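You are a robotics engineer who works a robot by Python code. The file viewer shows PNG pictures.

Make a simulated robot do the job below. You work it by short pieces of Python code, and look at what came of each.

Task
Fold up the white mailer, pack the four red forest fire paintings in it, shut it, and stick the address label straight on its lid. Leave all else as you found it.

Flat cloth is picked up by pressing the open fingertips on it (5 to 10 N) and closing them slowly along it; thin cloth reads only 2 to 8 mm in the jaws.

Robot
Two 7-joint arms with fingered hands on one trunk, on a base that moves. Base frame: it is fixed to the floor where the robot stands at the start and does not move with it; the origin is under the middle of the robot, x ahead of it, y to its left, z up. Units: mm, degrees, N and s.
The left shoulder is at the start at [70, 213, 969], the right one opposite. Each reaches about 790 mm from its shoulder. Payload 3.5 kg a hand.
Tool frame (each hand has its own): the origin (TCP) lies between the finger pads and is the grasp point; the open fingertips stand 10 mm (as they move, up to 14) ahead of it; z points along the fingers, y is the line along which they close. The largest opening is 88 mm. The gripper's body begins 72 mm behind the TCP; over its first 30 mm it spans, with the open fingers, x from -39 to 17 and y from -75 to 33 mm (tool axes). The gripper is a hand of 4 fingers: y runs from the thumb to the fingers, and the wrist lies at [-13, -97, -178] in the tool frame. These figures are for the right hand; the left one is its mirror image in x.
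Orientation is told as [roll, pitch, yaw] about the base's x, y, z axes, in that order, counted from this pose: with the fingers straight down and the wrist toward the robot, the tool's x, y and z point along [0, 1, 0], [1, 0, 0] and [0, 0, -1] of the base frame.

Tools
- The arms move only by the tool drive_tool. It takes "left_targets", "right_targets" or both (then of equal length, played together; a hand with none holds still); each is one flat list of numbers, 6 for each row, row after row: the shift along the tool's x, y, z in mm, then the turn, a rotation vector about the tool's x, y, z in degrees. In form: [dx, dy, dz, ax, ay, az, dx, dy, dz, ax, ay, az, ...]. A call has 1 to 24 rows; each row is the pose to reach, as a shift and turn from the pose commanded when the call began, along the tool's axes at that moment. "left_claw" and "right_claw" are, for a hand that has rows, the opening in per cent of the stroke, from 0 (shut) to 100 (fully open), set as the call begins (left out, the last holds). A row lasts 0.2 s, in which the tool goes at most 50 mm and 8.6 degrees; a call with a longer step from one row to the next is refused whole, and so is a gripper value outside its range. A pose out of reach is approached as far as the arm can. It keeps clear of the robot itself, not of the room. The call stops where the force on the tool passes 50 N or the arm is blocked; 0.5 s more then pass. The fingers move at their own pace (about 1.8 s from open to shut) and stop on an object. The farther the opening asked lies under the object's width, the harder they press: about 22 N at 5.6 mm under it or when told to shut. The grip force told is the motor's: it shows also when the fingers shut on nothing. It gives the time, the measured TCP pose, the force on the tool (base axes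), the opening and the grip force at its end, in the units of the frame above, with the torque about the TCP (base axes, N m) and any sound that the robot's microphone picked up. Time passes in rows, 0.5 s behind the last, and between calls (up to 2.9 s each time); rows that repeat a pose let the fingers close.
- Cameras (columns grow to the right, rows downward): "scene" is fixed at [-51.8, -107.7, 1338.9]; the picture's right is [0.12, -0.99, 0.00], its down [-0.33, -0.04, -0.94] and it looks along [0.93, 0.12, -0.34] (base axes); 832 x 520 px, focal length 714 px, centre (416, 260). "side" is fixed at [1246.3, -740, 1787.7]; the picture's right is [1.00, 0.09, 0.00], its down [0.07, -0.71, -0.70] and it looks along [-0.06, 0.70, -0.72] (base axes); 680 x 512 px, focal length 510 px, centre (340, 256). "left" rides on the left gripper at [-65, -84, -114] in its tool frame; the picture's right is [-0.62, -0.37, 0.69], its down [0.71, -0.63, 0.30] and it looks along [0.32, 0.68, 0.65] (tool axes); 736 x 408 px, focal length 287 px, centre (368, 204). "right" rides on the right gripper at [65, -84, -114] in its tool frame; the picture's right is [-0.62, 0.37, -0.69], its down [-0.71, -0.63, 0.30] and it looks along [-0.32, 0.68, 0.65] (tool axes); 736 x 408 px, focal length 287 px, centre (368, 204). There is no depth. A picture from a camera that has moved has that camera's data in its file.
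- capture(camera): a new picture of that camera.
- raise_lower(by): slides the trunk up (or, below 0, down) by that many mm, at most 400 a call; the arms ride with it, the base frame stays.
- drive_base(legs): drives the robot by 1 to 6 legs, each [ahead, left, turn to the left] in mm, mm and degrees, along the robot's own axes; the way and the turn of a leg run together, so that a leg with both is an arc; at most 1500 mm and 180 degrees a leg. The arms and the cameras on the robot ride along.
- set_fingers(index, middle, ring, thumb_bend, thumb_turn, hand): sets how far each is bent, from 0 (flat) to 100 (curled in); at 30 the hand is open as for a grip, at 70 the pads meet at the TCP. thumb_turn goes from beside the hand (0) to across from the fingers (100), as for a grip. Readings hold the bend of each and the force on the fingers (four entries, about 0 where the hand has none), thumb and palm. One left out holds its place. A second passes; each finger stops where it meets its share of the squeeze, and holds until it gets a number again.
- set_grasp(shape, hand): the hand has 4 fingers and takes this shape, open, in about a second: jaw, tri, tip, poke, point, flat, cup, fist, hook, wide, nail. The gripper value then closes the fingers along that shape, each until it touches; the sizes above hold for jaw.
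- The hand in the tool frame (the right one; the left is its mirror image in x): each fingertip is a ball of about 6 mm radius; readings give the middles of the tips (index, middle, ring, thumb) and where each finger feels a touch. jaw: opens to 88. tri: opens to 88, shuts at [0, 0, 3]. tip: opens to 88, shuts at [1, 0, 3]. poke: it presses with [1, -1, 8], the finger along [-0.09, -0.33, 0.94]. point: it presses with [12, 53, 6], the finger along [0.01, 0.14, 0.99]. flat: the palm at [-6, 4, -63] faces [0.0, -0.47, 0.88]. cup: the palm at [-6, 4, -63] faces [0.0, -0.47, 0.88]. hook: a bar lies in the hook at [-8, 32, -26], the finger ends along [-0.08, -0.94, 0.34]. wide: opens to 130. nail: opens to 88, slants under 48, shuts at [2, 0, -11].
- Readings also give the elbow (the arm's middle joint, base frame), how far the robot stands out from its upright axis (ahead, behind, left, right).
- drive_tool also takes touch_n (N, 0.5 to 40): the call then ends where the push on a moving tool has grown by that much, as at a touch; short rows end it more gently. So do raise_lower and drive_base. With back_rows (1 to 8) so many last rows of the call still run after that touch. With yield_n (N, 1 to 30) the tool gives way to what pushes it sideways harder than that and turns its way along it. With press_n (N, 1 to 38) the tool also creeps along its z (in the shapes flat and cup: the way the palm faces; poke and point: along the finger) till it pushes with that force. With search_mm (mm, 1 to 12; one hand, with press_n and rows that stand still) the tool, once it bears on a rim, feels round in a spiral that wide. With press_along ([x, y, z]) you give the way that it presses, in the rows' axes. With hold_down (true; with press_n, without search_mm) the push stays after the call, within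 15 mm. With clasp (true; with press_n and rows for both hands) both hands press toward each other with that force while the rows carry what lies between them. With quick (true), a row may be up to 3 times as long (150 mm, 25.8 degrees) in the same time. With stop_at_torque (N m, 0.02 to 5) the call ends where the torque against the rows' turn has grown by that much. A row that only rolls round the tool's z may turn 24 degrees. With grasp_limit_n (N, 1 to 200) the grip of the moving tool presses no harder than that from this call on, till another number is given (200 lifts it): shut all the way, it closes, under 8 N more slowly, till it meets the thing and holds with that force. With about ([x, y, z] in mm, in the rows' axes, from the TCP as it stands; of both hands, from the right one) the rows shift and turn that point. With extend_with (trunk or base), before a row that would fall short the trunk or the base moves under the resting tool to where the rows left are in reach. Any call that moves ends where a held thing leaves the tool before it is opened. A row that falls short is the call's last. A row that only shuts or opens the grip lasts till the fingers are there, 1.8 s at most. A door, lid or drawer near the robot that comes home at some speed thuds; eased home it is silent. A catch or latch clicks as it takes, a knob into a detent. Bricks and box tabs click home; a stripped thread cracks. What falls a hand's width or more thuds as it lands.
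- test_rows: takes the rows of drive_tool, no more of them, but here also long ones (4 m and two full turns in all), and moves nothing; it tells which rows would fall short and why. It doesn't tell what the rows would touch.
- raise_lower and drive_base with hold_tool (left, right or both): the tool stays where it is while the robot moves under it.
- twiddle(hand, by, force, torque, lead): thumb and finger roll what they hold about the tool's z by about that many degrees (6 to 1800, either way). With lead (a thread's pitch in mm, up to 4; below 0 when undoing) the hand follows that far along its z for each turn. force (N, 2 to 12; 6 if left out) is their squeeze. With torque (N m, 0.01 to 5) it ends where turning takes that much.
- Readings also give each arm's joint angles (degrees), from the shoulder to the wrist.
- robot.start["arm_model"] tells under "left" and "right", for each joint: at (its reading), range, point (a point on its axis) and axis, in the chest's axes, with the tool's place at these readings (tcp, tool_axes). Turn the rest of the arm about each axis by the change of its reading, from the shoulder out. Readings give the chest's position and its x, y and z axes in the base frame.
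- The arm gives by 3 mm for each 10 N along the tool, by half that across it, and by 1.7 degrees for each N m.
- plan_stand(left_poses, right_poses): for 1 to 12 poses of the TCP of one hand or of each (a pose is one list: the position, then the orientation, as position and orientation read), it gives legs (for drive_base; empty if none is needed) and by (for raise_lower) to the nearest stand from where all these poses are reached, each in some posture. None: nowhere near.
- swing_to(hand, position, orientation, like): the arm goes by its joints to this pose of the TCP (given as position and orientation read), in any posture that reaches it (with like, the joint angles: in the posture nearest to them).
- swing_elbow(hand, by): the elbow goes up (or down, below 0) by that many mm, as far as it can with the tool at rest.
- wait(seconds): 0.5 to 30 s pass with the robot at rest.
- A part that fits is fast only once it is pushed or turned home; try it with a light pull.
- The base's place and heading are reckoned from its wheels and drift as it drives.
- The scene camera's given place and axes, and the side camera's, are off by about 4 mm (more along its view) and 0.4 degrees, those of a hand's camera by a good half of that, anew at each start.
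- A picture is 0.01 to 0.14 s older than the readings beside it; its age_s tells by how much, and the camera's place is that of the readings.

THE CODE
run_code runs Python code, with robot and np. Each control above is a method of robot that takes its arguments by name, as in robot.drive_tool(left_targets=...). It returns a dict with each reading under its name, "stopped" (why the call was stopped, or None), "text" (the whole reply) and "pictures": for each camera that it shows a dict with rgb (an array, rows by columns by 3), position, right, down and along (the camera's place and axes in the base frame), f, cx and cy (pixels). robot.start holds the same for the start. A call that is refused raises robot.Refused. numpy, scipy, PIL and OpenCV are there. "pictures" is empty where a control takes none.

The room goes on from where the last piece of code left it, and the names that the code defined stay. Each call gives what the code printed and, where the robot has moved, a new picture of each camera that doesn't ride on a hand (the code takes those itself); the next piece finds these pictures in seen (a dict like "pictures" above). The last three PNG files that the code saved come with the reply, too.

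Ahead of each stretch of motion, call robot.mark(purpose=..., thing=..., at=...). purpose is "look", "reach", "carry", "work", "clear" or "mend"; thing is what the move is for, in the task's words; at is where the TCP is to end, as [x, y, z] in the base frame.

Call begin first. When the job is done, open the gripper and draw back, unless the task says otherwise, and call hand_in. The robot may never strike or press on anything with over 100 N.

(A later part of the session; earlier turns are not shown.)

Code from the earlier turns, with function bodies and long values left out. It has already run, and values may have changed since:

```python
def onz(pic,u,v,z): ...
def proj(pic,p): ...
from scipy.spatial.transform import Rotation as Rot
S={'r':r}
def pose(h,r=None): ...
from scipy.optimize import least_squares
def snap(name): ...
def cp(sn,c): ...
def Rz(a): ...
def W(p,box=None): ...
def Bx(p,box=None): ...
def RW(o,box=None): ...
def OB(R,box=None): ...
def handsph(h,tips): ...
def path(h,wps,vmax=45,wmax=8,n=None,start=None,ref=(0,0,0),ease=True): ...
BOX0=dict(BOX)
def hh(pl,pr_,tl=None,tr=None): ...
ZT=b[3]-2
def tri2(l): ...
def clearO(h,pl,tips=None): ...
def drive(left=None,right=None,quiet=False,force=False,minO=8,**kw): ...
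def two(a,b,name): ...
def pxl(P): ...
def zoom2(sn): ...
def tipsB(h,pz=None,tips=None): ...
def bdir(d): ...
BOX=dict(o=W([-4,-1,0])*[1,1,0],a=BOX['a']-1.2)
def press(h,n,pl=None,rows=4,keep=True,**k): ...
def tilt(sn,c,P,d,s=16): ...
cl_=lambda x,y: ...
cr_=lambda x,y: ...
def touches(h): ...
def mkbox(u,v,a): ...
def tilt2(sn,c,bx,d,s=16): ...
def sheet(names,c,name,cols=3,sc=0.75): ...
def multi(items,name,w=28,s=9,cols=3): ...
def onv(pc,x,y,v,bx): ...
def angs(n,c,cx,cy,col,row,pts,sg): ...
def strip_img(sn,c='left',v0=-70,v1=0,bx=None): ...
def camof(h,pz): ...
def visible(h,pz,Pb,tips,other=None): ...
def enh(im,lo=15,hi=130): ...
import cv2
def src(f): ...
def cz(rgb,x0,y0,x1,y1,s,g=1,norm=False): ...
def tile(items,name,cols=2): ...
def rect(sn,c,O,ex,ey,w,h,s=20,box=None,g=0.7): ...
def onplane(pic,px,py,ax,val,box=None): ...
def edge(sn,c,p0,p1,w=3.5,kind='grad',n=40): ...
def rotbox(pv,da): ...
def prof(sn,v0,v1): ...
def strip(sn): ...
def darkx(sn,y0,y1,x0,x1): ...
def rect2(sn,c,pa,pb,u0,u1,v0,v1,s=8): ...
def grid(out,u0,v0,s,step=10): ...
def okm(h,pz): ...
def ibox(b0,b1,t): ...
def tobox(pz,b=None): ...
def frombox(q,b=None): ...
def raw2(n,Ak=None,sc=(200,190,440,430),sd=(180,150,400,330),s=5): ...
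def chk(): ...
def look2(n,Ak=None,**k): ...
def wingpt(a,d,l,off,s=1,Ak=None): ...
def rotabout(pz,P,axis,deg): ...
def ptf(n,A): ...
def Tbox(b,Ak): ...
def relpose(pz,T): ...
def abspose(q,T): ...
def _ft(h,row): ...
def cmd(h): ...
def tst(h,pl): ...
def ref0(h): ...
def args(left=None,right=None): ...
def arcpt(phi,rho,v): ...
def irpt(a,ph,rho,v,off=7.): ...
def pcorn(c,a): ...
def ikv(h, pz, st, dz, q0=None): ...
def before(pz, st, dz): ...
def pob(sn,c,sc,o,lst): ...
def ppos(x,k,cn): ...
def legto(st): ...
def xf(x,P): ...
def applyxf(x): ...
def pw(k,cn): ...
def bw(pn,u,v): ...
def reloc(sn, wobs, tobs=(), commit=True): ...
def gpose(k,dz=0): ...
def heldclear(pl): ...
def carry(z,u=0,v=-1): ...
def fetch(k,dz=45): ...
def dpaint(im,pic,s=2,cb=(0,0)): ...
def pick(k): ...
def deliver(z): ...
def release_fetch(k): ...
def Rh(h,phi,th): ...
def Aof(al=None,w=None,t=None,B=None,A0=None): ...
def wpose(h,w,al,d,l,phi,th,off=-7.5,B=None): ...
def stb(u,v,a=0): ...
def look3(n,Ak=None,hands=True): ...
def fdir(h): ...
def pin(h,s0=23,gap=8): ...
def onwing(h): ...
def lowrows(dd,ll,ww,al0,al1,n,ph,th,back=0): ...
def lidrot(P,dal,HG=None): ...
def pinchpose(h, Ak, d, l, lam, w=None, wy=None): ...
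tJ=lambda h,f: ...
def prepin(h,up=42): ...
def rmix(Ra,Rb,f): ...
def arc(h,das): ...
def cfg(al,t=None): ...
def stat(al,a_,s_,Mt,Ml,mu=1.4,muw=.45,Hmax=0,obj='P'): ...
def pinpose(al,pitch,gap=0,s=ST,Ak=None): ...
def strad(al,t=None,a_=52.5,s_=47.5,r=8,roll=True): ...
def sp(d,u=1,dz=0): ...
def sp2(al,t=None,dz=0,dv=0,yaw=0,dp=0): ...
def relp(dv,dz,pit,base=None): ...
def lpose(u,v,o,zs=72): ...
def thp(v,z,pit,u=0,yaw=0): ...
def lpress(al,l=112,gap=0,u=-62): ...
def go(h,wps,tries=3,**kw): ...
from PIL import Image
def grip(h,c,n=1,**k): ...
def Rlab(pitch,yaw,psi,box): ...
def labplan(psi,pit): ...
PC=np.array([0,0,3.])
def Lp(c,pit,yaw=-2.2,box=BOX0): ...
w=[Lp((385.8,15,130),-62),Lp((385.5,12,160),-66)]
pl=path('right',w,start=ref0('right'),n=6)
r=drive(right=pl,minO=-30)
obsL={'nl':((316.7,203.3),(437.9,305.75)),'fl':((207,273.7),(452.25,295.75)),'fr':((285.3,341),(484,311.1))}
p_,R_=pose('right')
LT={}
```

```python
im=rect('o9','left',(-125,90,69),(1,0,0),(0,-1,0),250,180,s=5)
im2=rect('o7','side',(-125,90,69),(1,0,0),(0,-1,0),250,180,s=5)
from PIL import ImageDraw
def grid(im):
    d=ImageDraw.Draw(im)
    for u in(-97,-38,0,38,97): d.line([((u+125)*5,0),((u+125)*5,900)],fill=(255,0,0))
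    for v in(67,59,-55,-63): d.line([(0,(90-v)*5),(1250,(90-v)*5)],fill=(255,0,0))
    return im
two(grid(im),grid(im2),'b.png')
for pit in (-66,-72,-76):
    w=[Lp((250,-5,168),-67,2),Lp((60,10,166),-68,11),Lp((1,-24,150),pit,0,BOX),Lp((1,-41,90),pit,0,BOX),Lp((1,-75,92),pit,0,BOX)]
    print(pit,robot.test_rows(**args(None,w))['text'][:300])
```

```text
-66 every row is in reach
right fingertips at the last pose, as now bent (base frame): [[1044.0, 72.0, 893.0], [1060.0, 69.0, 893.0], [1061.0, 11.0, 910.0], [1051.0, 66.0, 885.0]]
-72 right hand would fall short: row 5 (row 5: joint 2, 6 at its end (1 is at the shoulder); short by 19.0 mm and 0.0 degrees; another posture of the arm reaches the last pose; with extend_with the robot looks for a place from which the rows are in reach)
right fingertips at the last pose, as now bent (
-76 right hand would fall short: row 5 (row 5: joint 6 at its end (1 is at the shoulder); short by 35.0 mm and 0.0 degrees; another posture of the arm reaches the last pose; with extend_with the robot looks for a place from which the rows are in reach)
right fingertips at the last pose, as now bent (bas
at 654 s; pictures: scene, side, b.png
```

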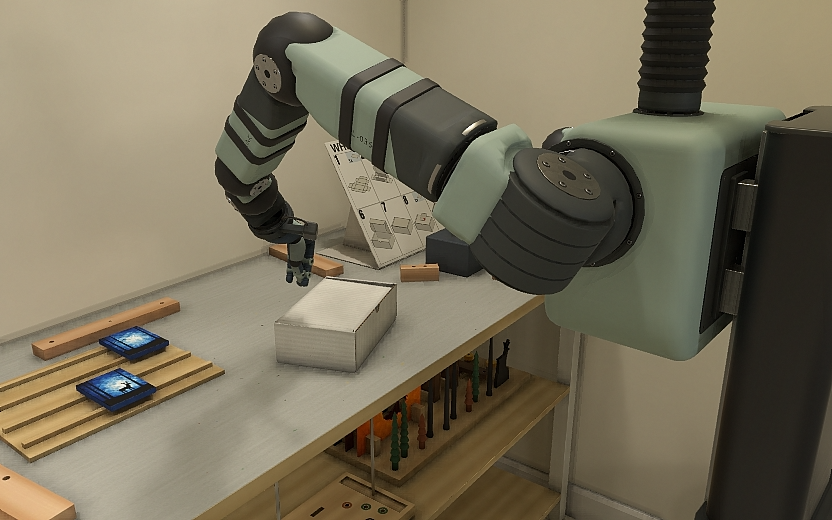

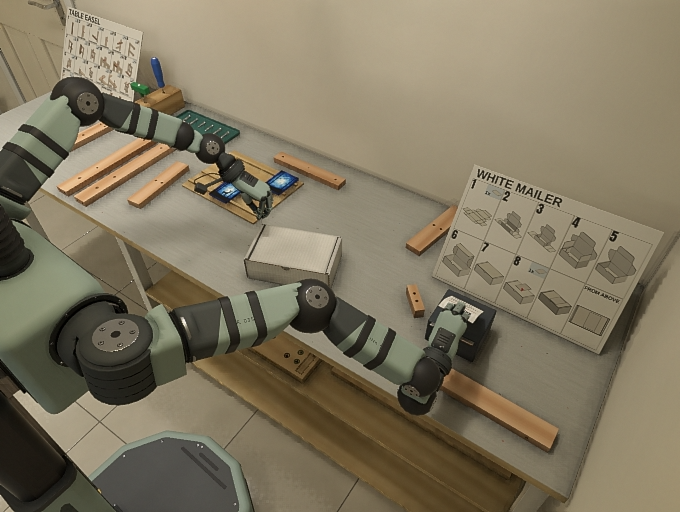

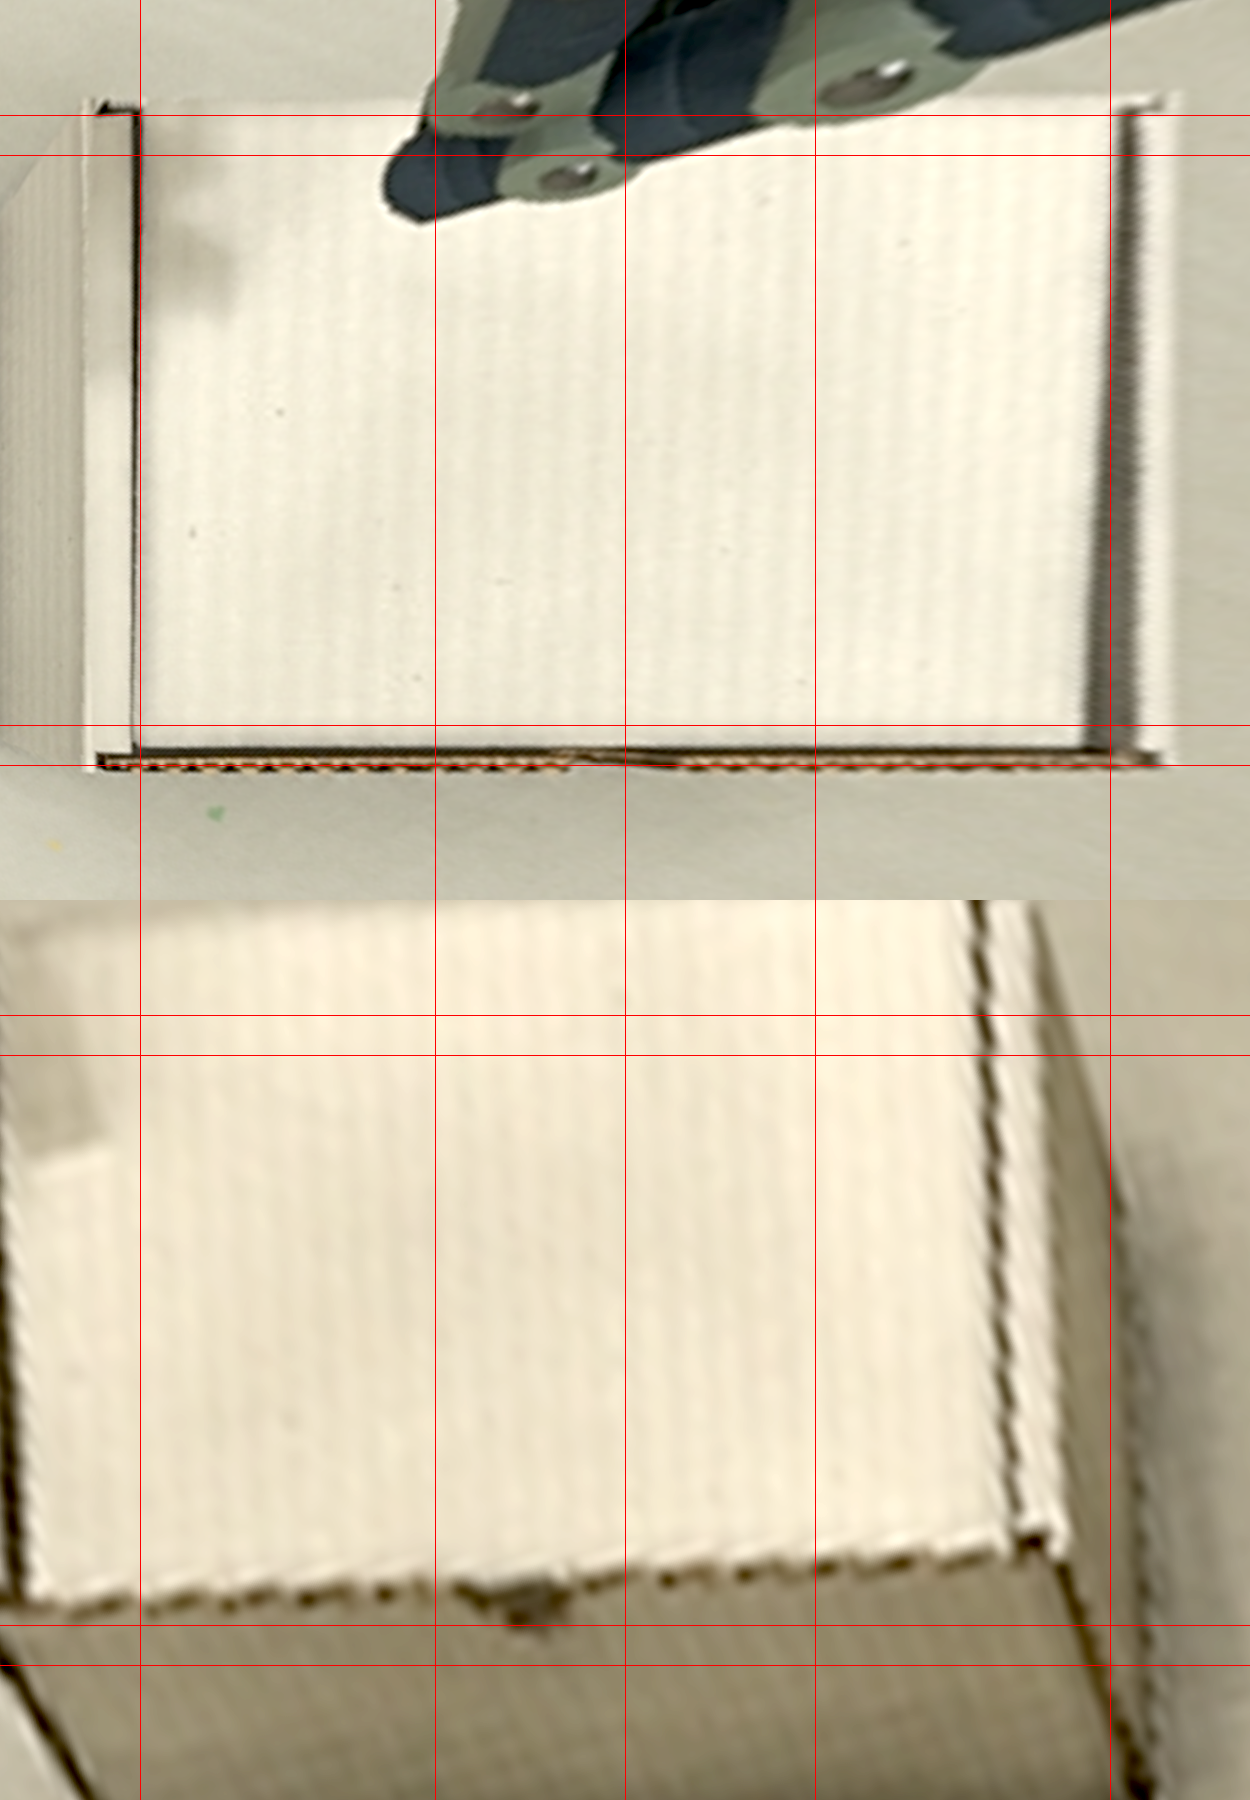

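```python
def rect2(sn,c,z=69,s=4,u0=-125,v0=90,w=250,h=180,gr=True,slope=0.):
    cam=cp(sn,c);xs=(np.arange(int(w*s))+.5)/s+u0;ys=v0-(np.arange(int(h*s))+.5)/s
    P=np.stack(np.broadcast_arrays(xs[None,:],ys[:,None],z+slope*(ys[:,None]-67)),-1)
    o=W([0,0,0]);M=np.array([W(e)-o for e in np.eye(3)])
    uv=proj(cam,o+P@M).astype(np.float32)
    out=cv2.remap(np.ascontiguousarray(cam['rgb']),uv[...,0]-.5,uv[...,1]-.5,cv2.INTER_CUBIC).astype(float)
    lo,hi=np.percentile(out,0.2),np.percentile(out,99.5);out=np.clip((out-lo)/(hi-lo),0,1)**1.6*255
    im=Image.fromarray(out.astype(np.uint8));d=ImageDraw.Draw(im)
    if gr:
        for u in(-97,-38,38,97): d.line([((u-u0)*s,0),((u-u0)*s,h*s)],fill=(255,0,0))
        for v in(67,59,-55,-63): d.line([(0,(v0-v)*s),(w*s,(v0-v)*s)],fill=(255,0,0))
    return im
tile([rect2('o9','left',71,s=3.8),rect2('o7','side',71,s=3.8),rect2('o7','scene',71,s=3.8),rect2('o9','left',71,s=3.8,slope=.035)],'b.png')
```

```text
at 654 s; pictures: b.png
```

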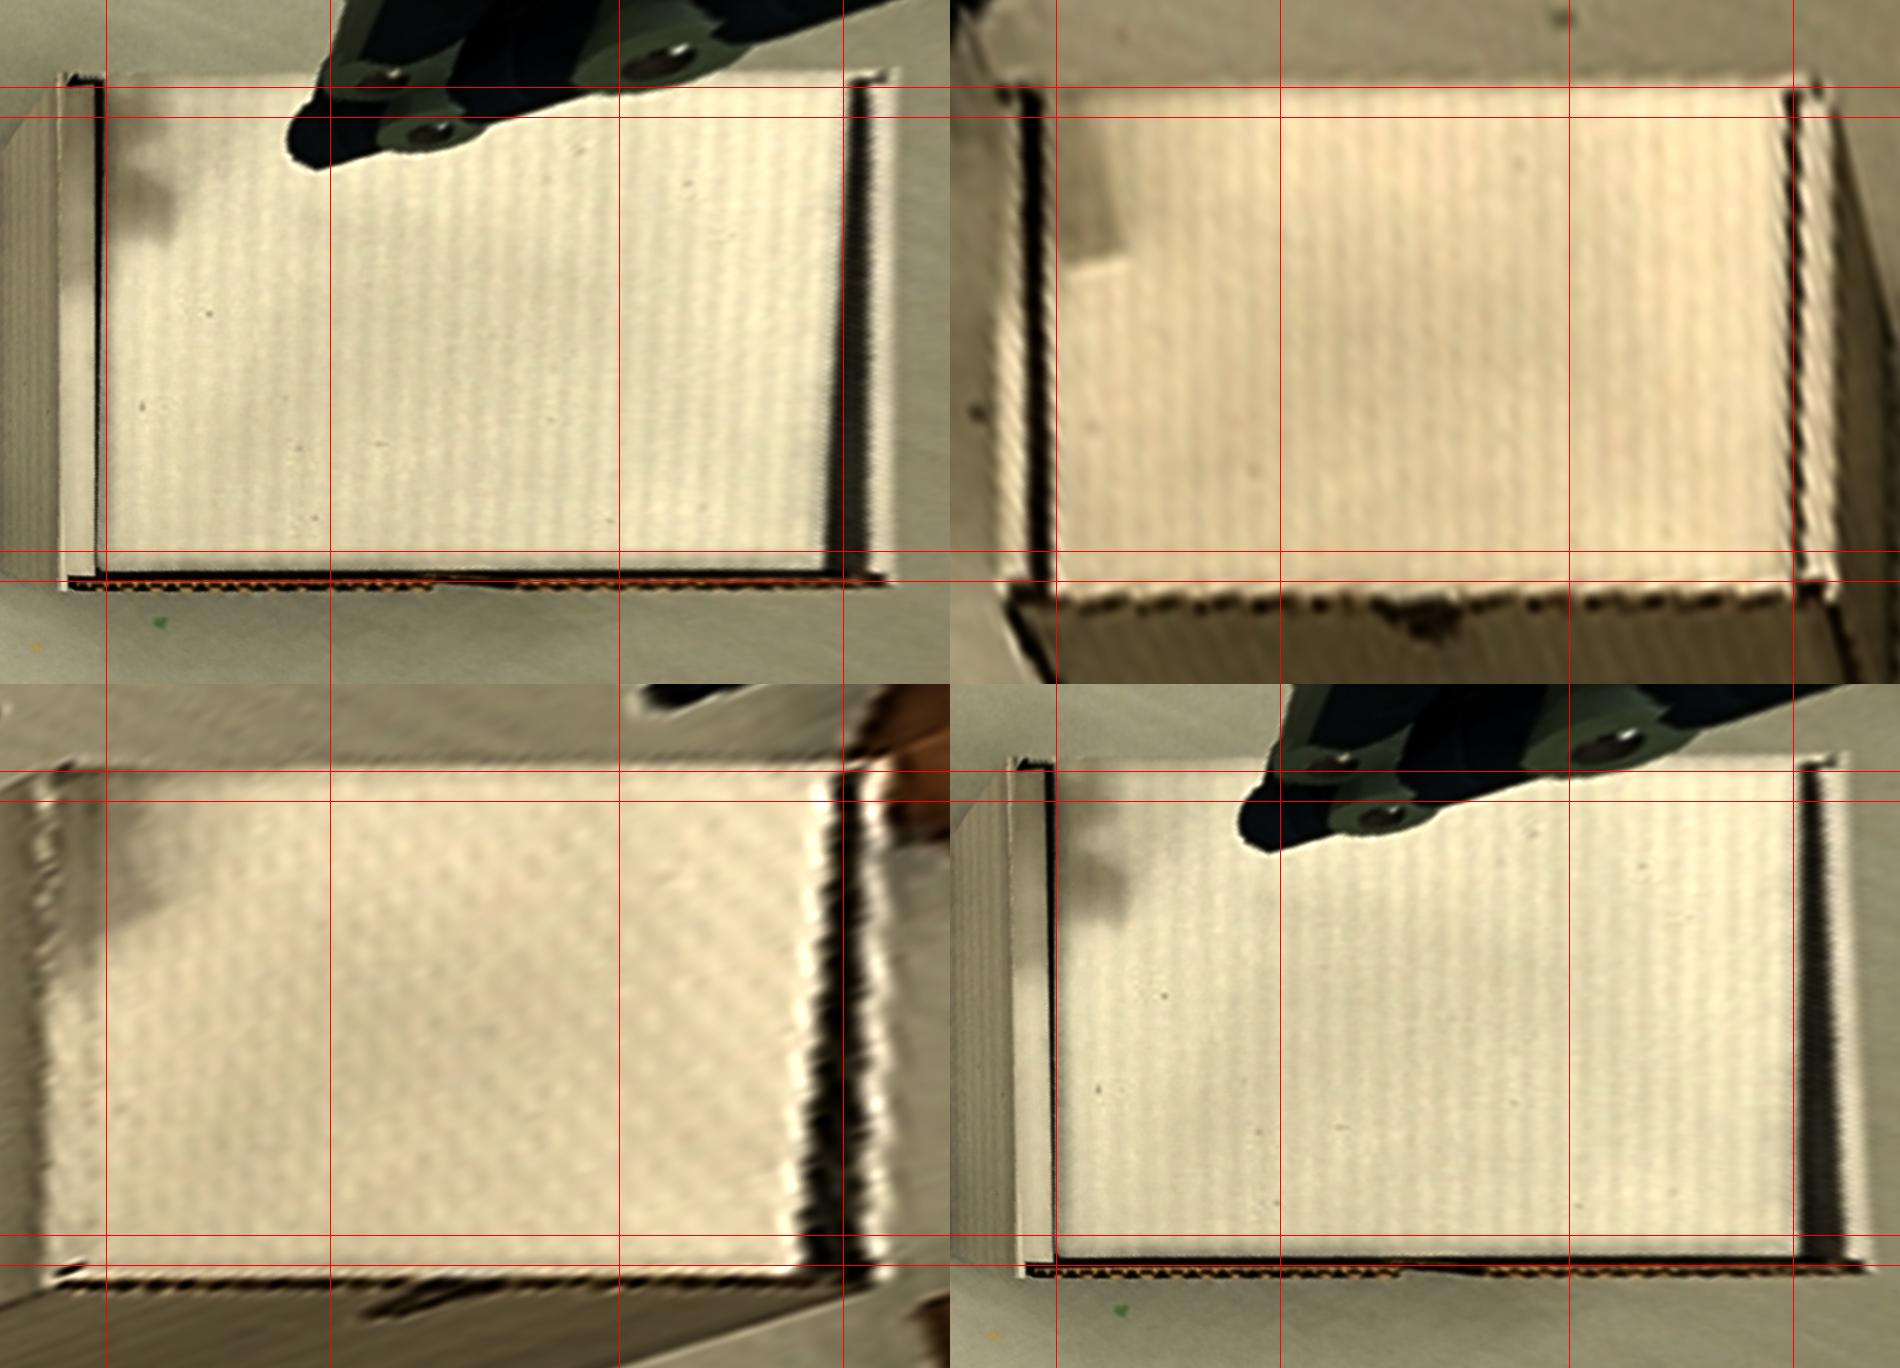

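```python
CORR=Rot.from_euler('z',-1.7,degrees=True).as_matrix()
def Lq(c,pit,yaw=0.3):
    R=RW((0,pit,yaw))@CORR;return (W(c)-R@PC,R)
tgt=Lq((-0.5,-21,144),-66)
for k in LT: print(k,Bx(tgt[0]+tgt[1]@LT[k]).round(1))
w=[Lp((250,-2,168),-66,3),Lp((50,22,164),-66,13),tgt]
pl=path('right',w,start=ref0('right'),vmax=30)
print(len(pl),min(hh([pose('left')],pl)),min(clearO('right',pl)))
robot.mark(purpose='carry',thing='address label',at=tgt[0].round(1).tolist())
r=drive(right=pl)
print(Bx(pose('right')[0]+pose('right')[1]@PC),r['right_fingertips'],r['right_elbow'])
look3('p0')
```

```text
nl [-38.  -33.8 148.1]
fl [-37.2  60.3  84.8]
fr [38.7 60.7 84.4]
17 (71, 'idx', 'idxT') (74, 'th', 'disp')
t 658.7 stopped None {}
right tcp [ -0.5 -24.7 143.8] ori [ -4.3 -65.5   5.3] F [-0.3  0.   0.3] w 0.0 ff [3.0, 2.7, 0.1, 0.0, 5.2, 0.1] 
   idx [ -6.6 -20.5 146.2] th [ -0.4 -23.9 139.1] q [106 -22  -3 104  17 104  24]
{'right_touch': [[7.3, -0.3, 2.4], [-8.1, -0.9, 2.0], None, [0.5, -1.2, 1.9]], "right joints allow a turn about the tool's z of": [190.0, -30.0], 'stops so far': 1}
[ -0.5 -22.  142.5] [[5.9, 4.2, 2.9], [-7.4, 4.5, 3.2], [-21.5, -4.3, -54.7], [0.0, -3.9, 2.7]] [966.4, -99.0, 1214.1]
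at 659 s; pictures: scene, side, b.png, c.png, a.png
```

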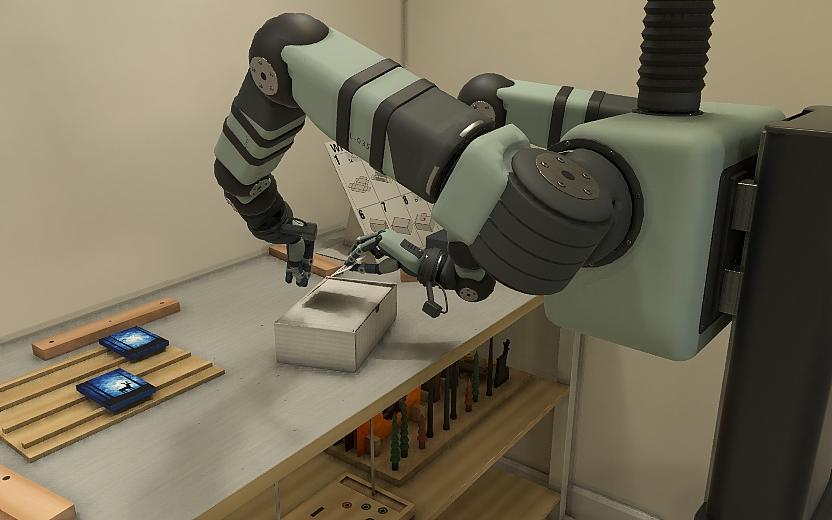

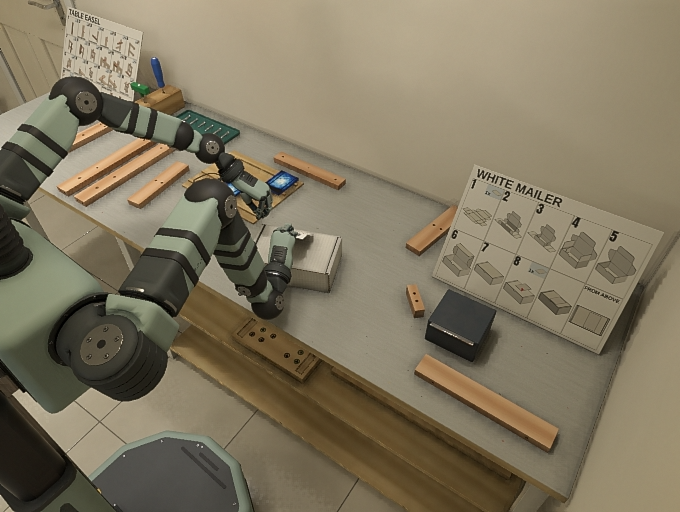

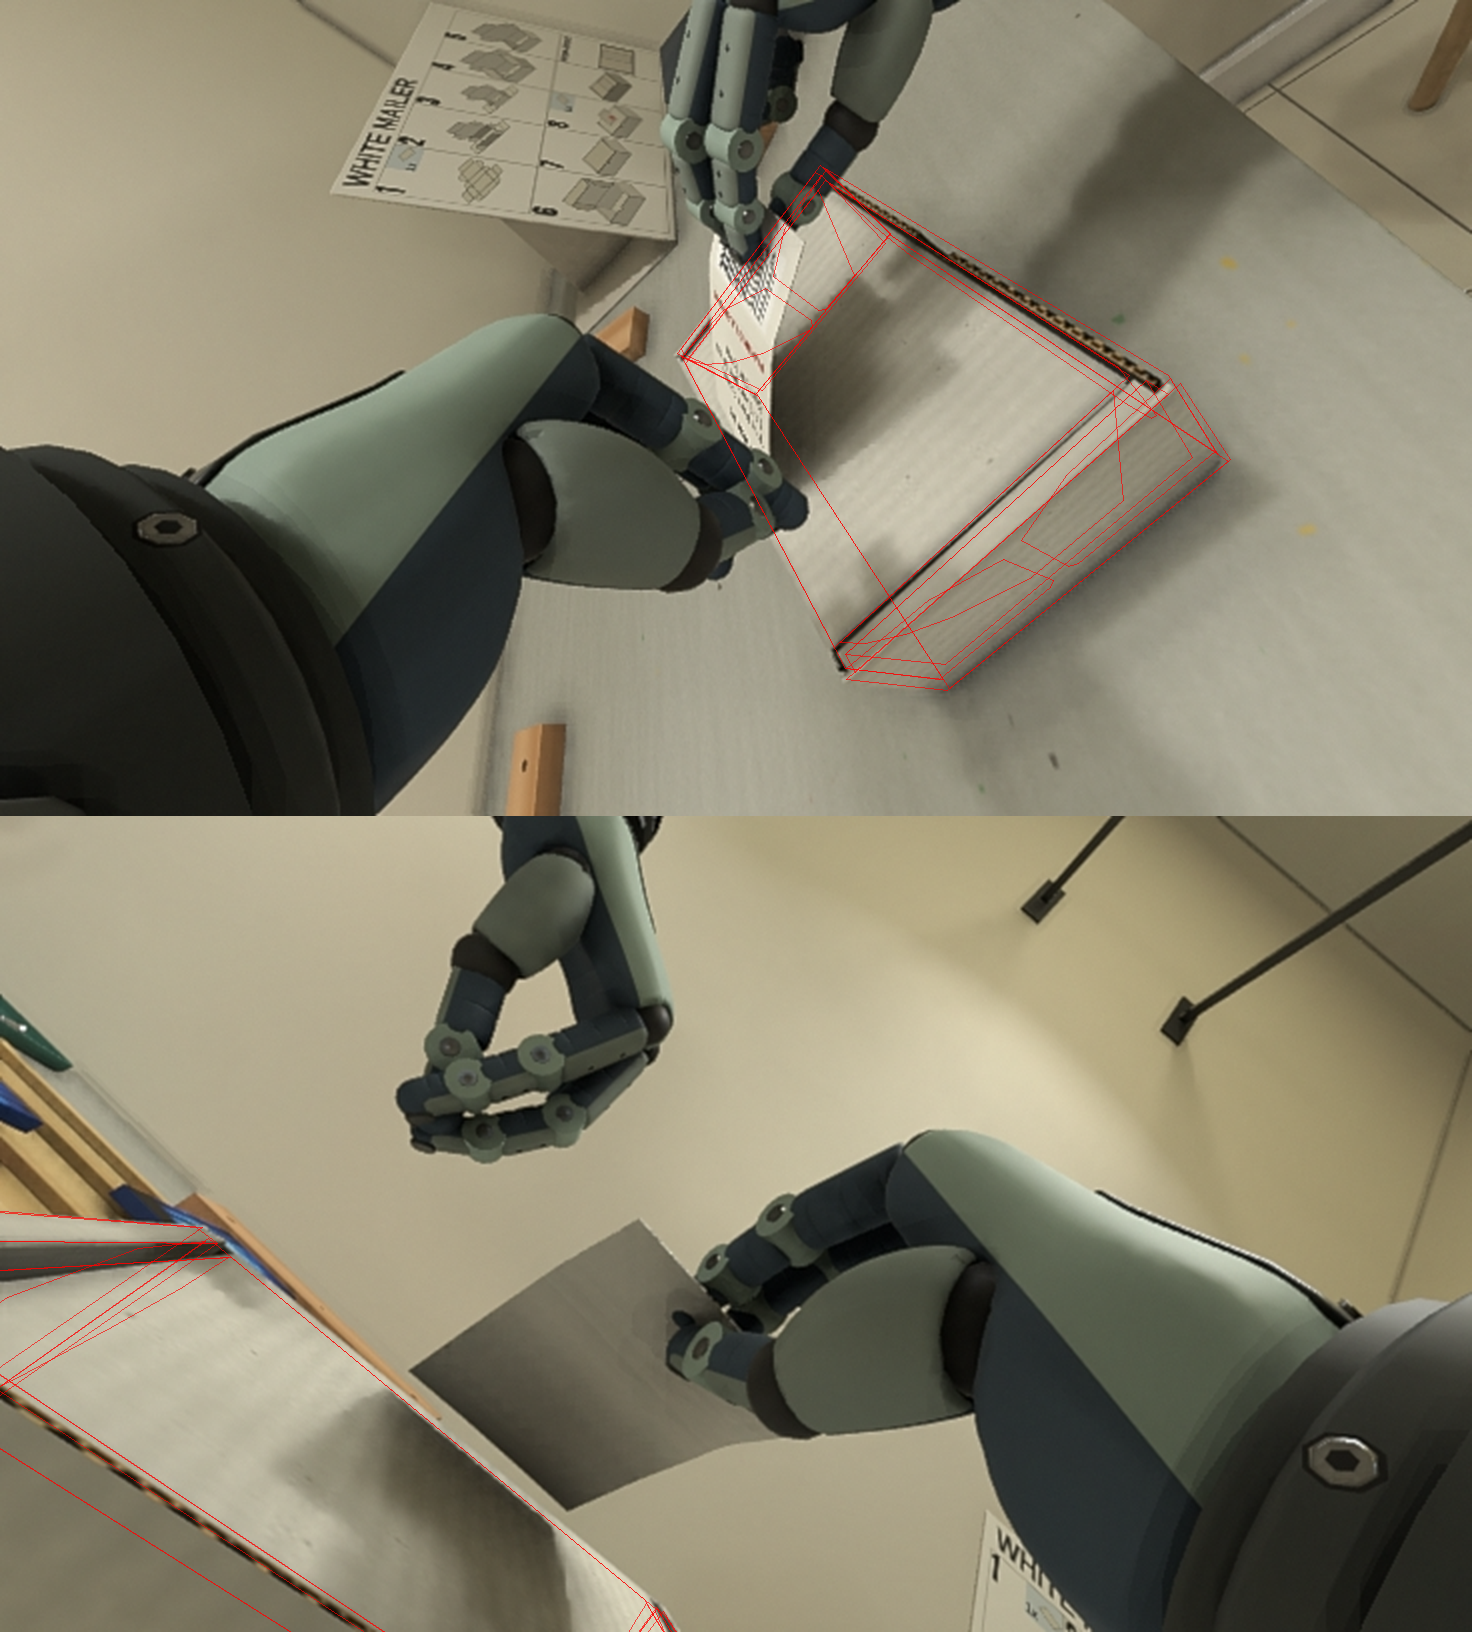

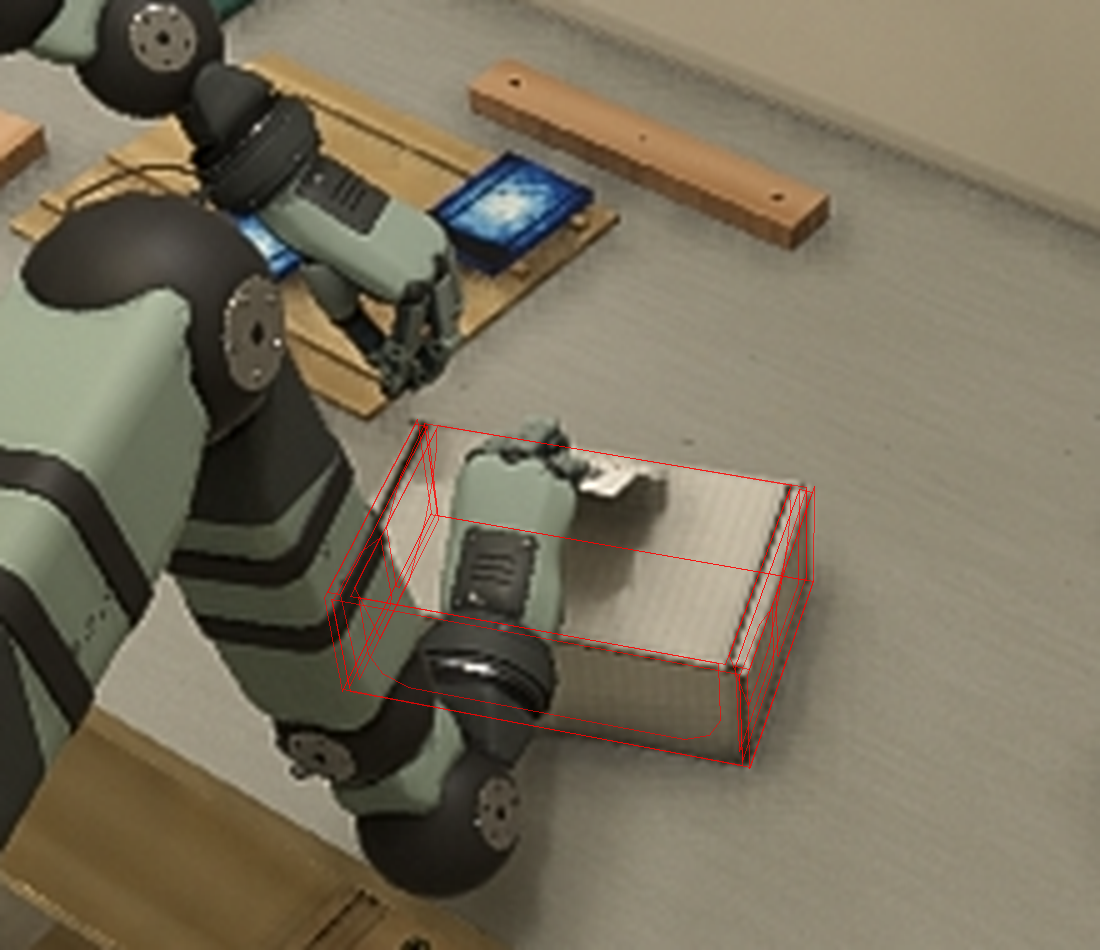

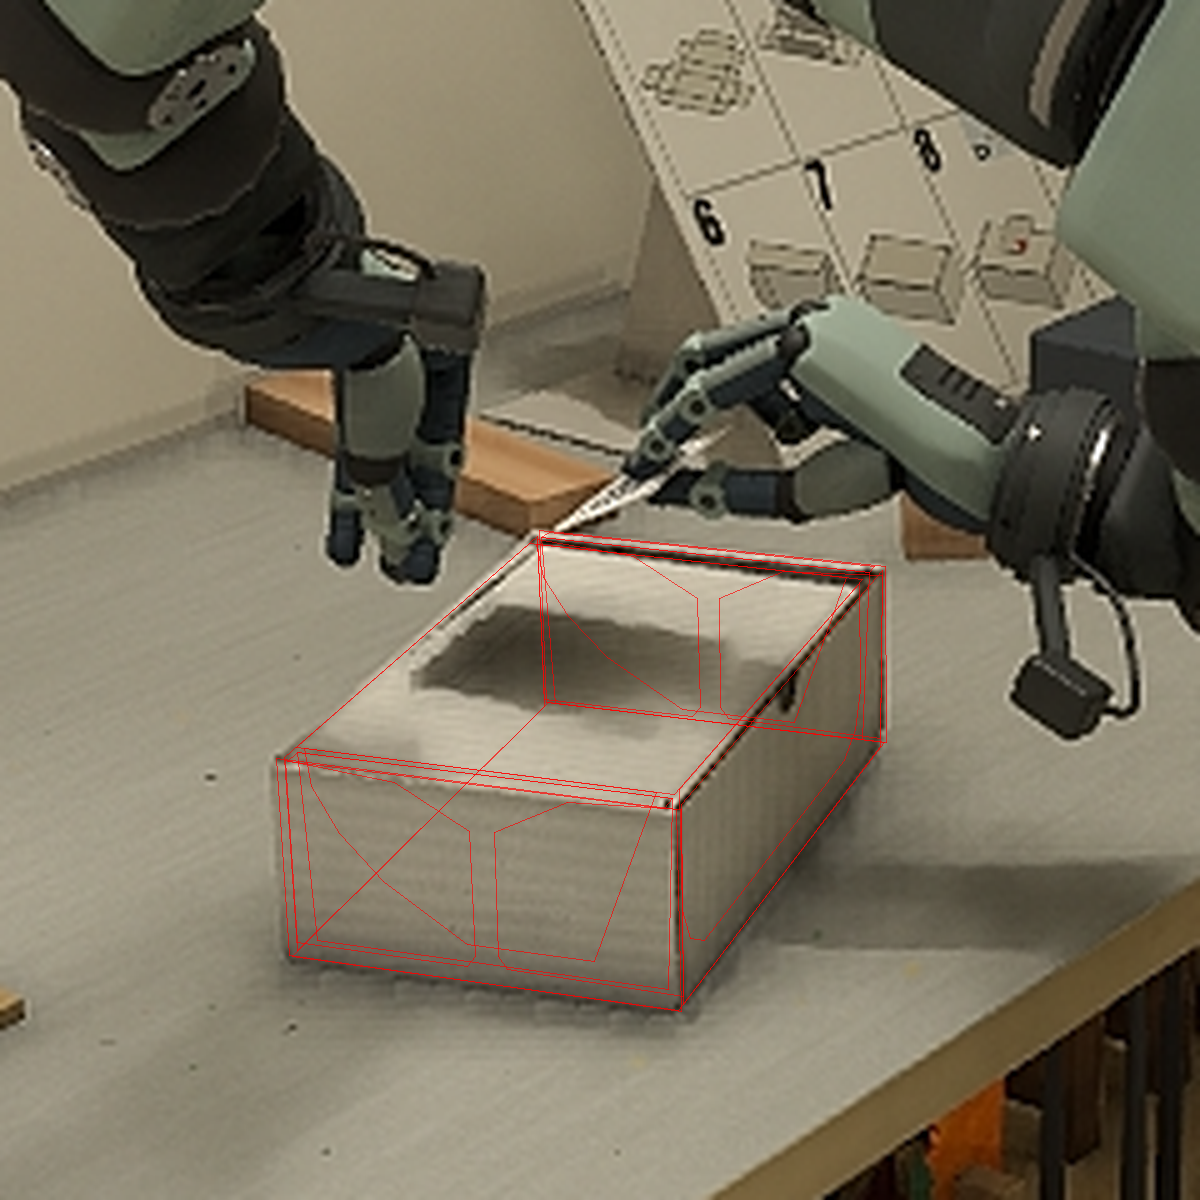

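```python
def labfit(sn,obs,x0=None,chord=113.4):
    # label: centre of near edge N, far edge F, common edge direction (yaw, roll)
    def corners(x):
        e=np.array([np.cos(np.radians(x[3])),np.sin(np.radians(x[3])),np.sin(np.radians(x[4]))]);e/=np.linalg.norm(e)
        a=np.cross([0,0,1.],e);a/=np.linalg.norm(a);b=np.cross(e,a)
        N=x[:3];F=N+x[5]*a+x[6]*b
        return dict(nl=N-38*e,nr=N+38*e,fl=F-38*e,fr=F+38*e)
    def f(x):
        c=corners(x);o=[]
        for k,cam,px,py in obs:
            o+=list((proj(cp(sn,cam),W(c[k]))-[px,py])*(1 if cam in('left','right') else 1.0))
        o.append((np.hypot(x[5],x[6])-chord)*.7);return np.array(o)
    s=least_squares(f,x0 if x0 is not None else [0,-34,147,0,0,94,-63],loss='soft_l1')
    print(s.x.round(1),f(s.x).round(1));print({k:v.round(1).tolist() for k,v in corners(s.x).items()});return corners(s.x)
c0=labfit('p0',[('nl','right',320,201.5),('fl','right',204.5,277),('fr','right',284,347.5),('nl','left',402,121.5),('nr','side',180+617/5,140+497/5),('fr','side',180+668/5,140+468/5)])
tile([cz(cp('p0','side')['rgb'],280,220,330,255,18),cz(cp('p0','scene')['rgb'],295,245,375,305,11),cz(cp('p0','left')['rgb'],330,90,430,250,5),cz(cp('p0','right')['rgb'],180,180,400,380,4)],'b.png')
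```

```text
[  1.4 -34.4 147.   -1.1  -1.1  90.3 -68.1] [-0.6 -0.1  0.2 -0.  -0.3 -0.1 -0.1 -0.7  0.7 -0.8  2.1  0.6 -0.2]
{'nl': [-36.6, -33.6, 147.7], 'nr': [39.3, -35.1, 146.3], 'fl': [-36.2, 56.7, 79.7], 'fr': [39.8, 55.3, 78.3]}
at 659 s; pictures: b.png
```

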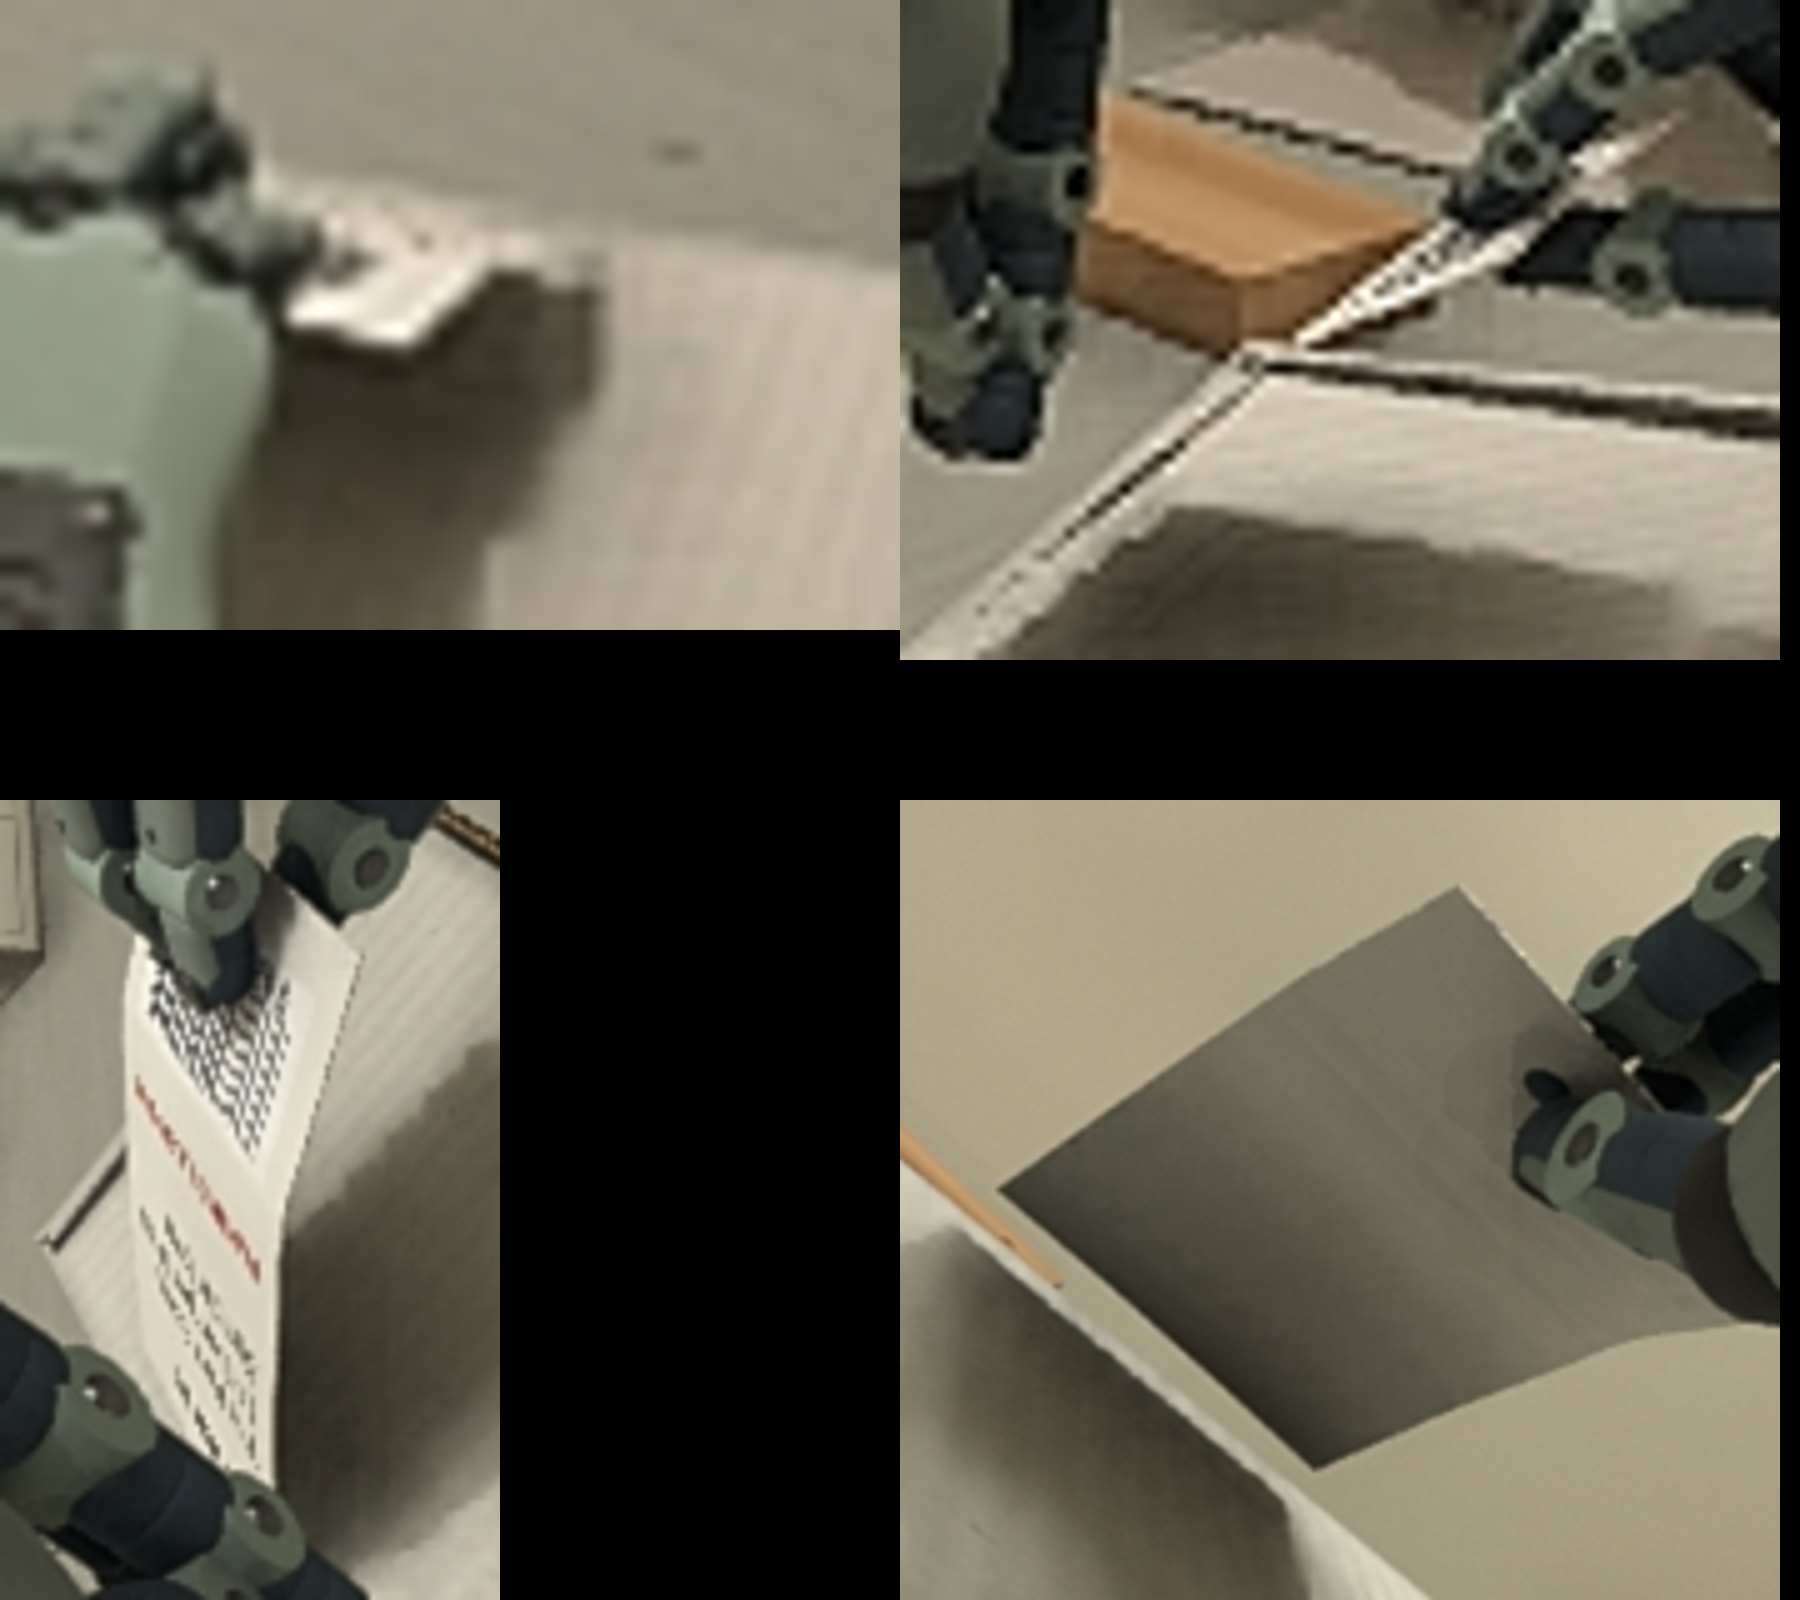

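```python
c0=labfit('p0',[('nl','right',319.5,201.5),('fl','right',204.5,277.3),('fr','right',283.7,347.7),('nl','left',402.4,121.4),('nr','side',280+412/18,220+350/18),('nr','scene',295+(1676-900)/11,245+118/11)])
p_,R_=pose('right')
for k in LT: print(k,Bx(p_+R_@LT[k]).round(1),(R_.T@(W(c0[k])-p_)).round(1),LT[k].round(1))
print(OB(R_),OB(tgt[1]),np.degrees(Rot.from_matrix(R_@tgt[1].T).as_rotvec()@Rz(BOX['a'])))
# box front edge / back edge as seen by the right camera
pc=cp('p0','right')
for x,y in ((0,1385),(365,1632),(232,1253),(647,1603)):
    print(Bx(onz(pc,x/2,(y-816)/2,ZT+71)).round(1))
```

```text
[  1.2 -34.5 146.7  -1.3  -1.2  90.6 -68. ] [-0.7  0.   0.2 -0.2 -0.3  0.2 -0.1 -0.3  1.1 -0.6  1.  -1.1 -0.1]
{'nl': [-36.8, -33.7, 147.5], 'nr': [39.2, -35.4, 145.9], 'fl': [-36.1, 57.0, 79.5], 'fr': [39.9, 55.2, 78.0]}
nl [-38.  -35.  146.5] [36.3  1.1 -9.4] [ 37.6  -0.3 -10.2]
fl [-37.5  58.6  82.5] [ 35.6 -23.4 101.2] [ 36.9 -19.9 101.5]
fr [38.4 59.5 82.5] [-40.2 -28.4  99.6] [-38.9 -22.4 101.7]
[ -4.3 -65.5   5.3] [ -3.8 -65.9   4.5] [-0.4 -0.2  0.3]
[-79.4 -67.1  71. ]
[-28. -68.  71.]
[-98.   67.1  71. ]
[94.1 59.6 71. ]
at 659 s; pictures: none, as the robot has not moved
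```

```python
p_,R_=pose('right');pc_,Rc_=ref0('right')
B=Rz(BOX['a'])
dR=B@Rot.from_euler('zy',[1.5,-0.9],degrees=True).as_matrix()@B.T
Rn=dR@Rc_
LT2={k:R_.T@(W(c0[k])-p_) for k in c0}
Fc=(LT2['fl']+LT2['fr'])/2
Ra=dR@R_   # expected actual orientation
pt=W((0,60,71.3))-Ra@Fc
for k in LT2: print(k,Bx(pt+Ra@LT2[k]).round(1))
c1=Bx(pt+Ra@PC);ch=np.hypot(60-c1[1],c1[2]-71);print(c1,ch)
off=pc_-p_;print('cmd-actual',off@B)
def arc(z,chord=100.7): return (W((c1[0]-.4*(c1[2]-z)/40,60-np.sqrt(chord**2-(z-71)**2),z))-Rn@PC,Rn)
w=[(pt+[0,0,3],Rn),(pt,Rn),arc(124),arc(112),arc(102),arc(94)]
pl=path('right',w,start=ref0('right'),n=11)
print([Bx(p+R@PC).round(1).tolist() for p,R in pl])
print(robot.test_rows(**args(None,pl))['text'][:200])
nm_,c,rad=handsph('right',S['r']['right_fingertips']);q=Bx(pl[-1][0]+c@pl[-1][1].T)
for n_,q_,r_ in zip(nm_,q,rad):
    if n_ in('th','thT','cam','ring0'):print(n_,q_.round(),round(r_))
```

```text
nl [-37.4 -30.7 139.5]
nr [ 38.6 -30.5 139.1]
fl [-38.   59.9  71.5]
fr [38.  60.1 71.1]
[ -1.4 -18.1 135.1] 101.0217573184407
cmd-actual [0. 0. 0.]
[[-0.9, -20.0, 141.8], [-1.4, -18.1, 138.6], [-1.4, -18.4, 133.3], [-1.4, -21.8, 128.5], [-1.5, -25.8, 123.8], [-1.5, -28.7, 118.7], [-1.6, -31.3, 113.5], [-1.6, -33.6, 108.2], [-1.7, -35.6, 102.7], [-1.7, -37.3, 97.1], [-1.8, -38.0, 94.0]]
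every row is in reach
right fingertips at the last pose, as now bent (base frame): [[1050.0, 110.0, 896.0], [1064.0, 108.0, 897.0], [1067.0, 50.0, 914.0], [1056.0, 104.0, 889.0]]
th [  -0. -117.  102.] 14
th [  -0. -105.   99.] 12
th [ -0. -94.  95.] 11
th [ -1. -83.  92.] 9
th [ -1. -83.  92.] 8
th [ -1. -73.  91.] 8
th [ -1. -63.  91.] 8
th [ -1. -53.  90.] 8
thT [ -2. -40.  91.] 6
ring0 [  17. -165.   98.] 40
ring0 [  19. -191.   92.] 39
ring0 [  20. -216.   87.] 39
ring0 [  22. -241.   81.] 38
cam [ -15. -176.   88.] 9
cam [ -30. -182.   78.] 9
cam [ -46. -188.   68.] 9
cam [ -61. -194.   58.] 9
cam [ -61. -194.   58.] 21
at 659 s; pictures: scene, side
```

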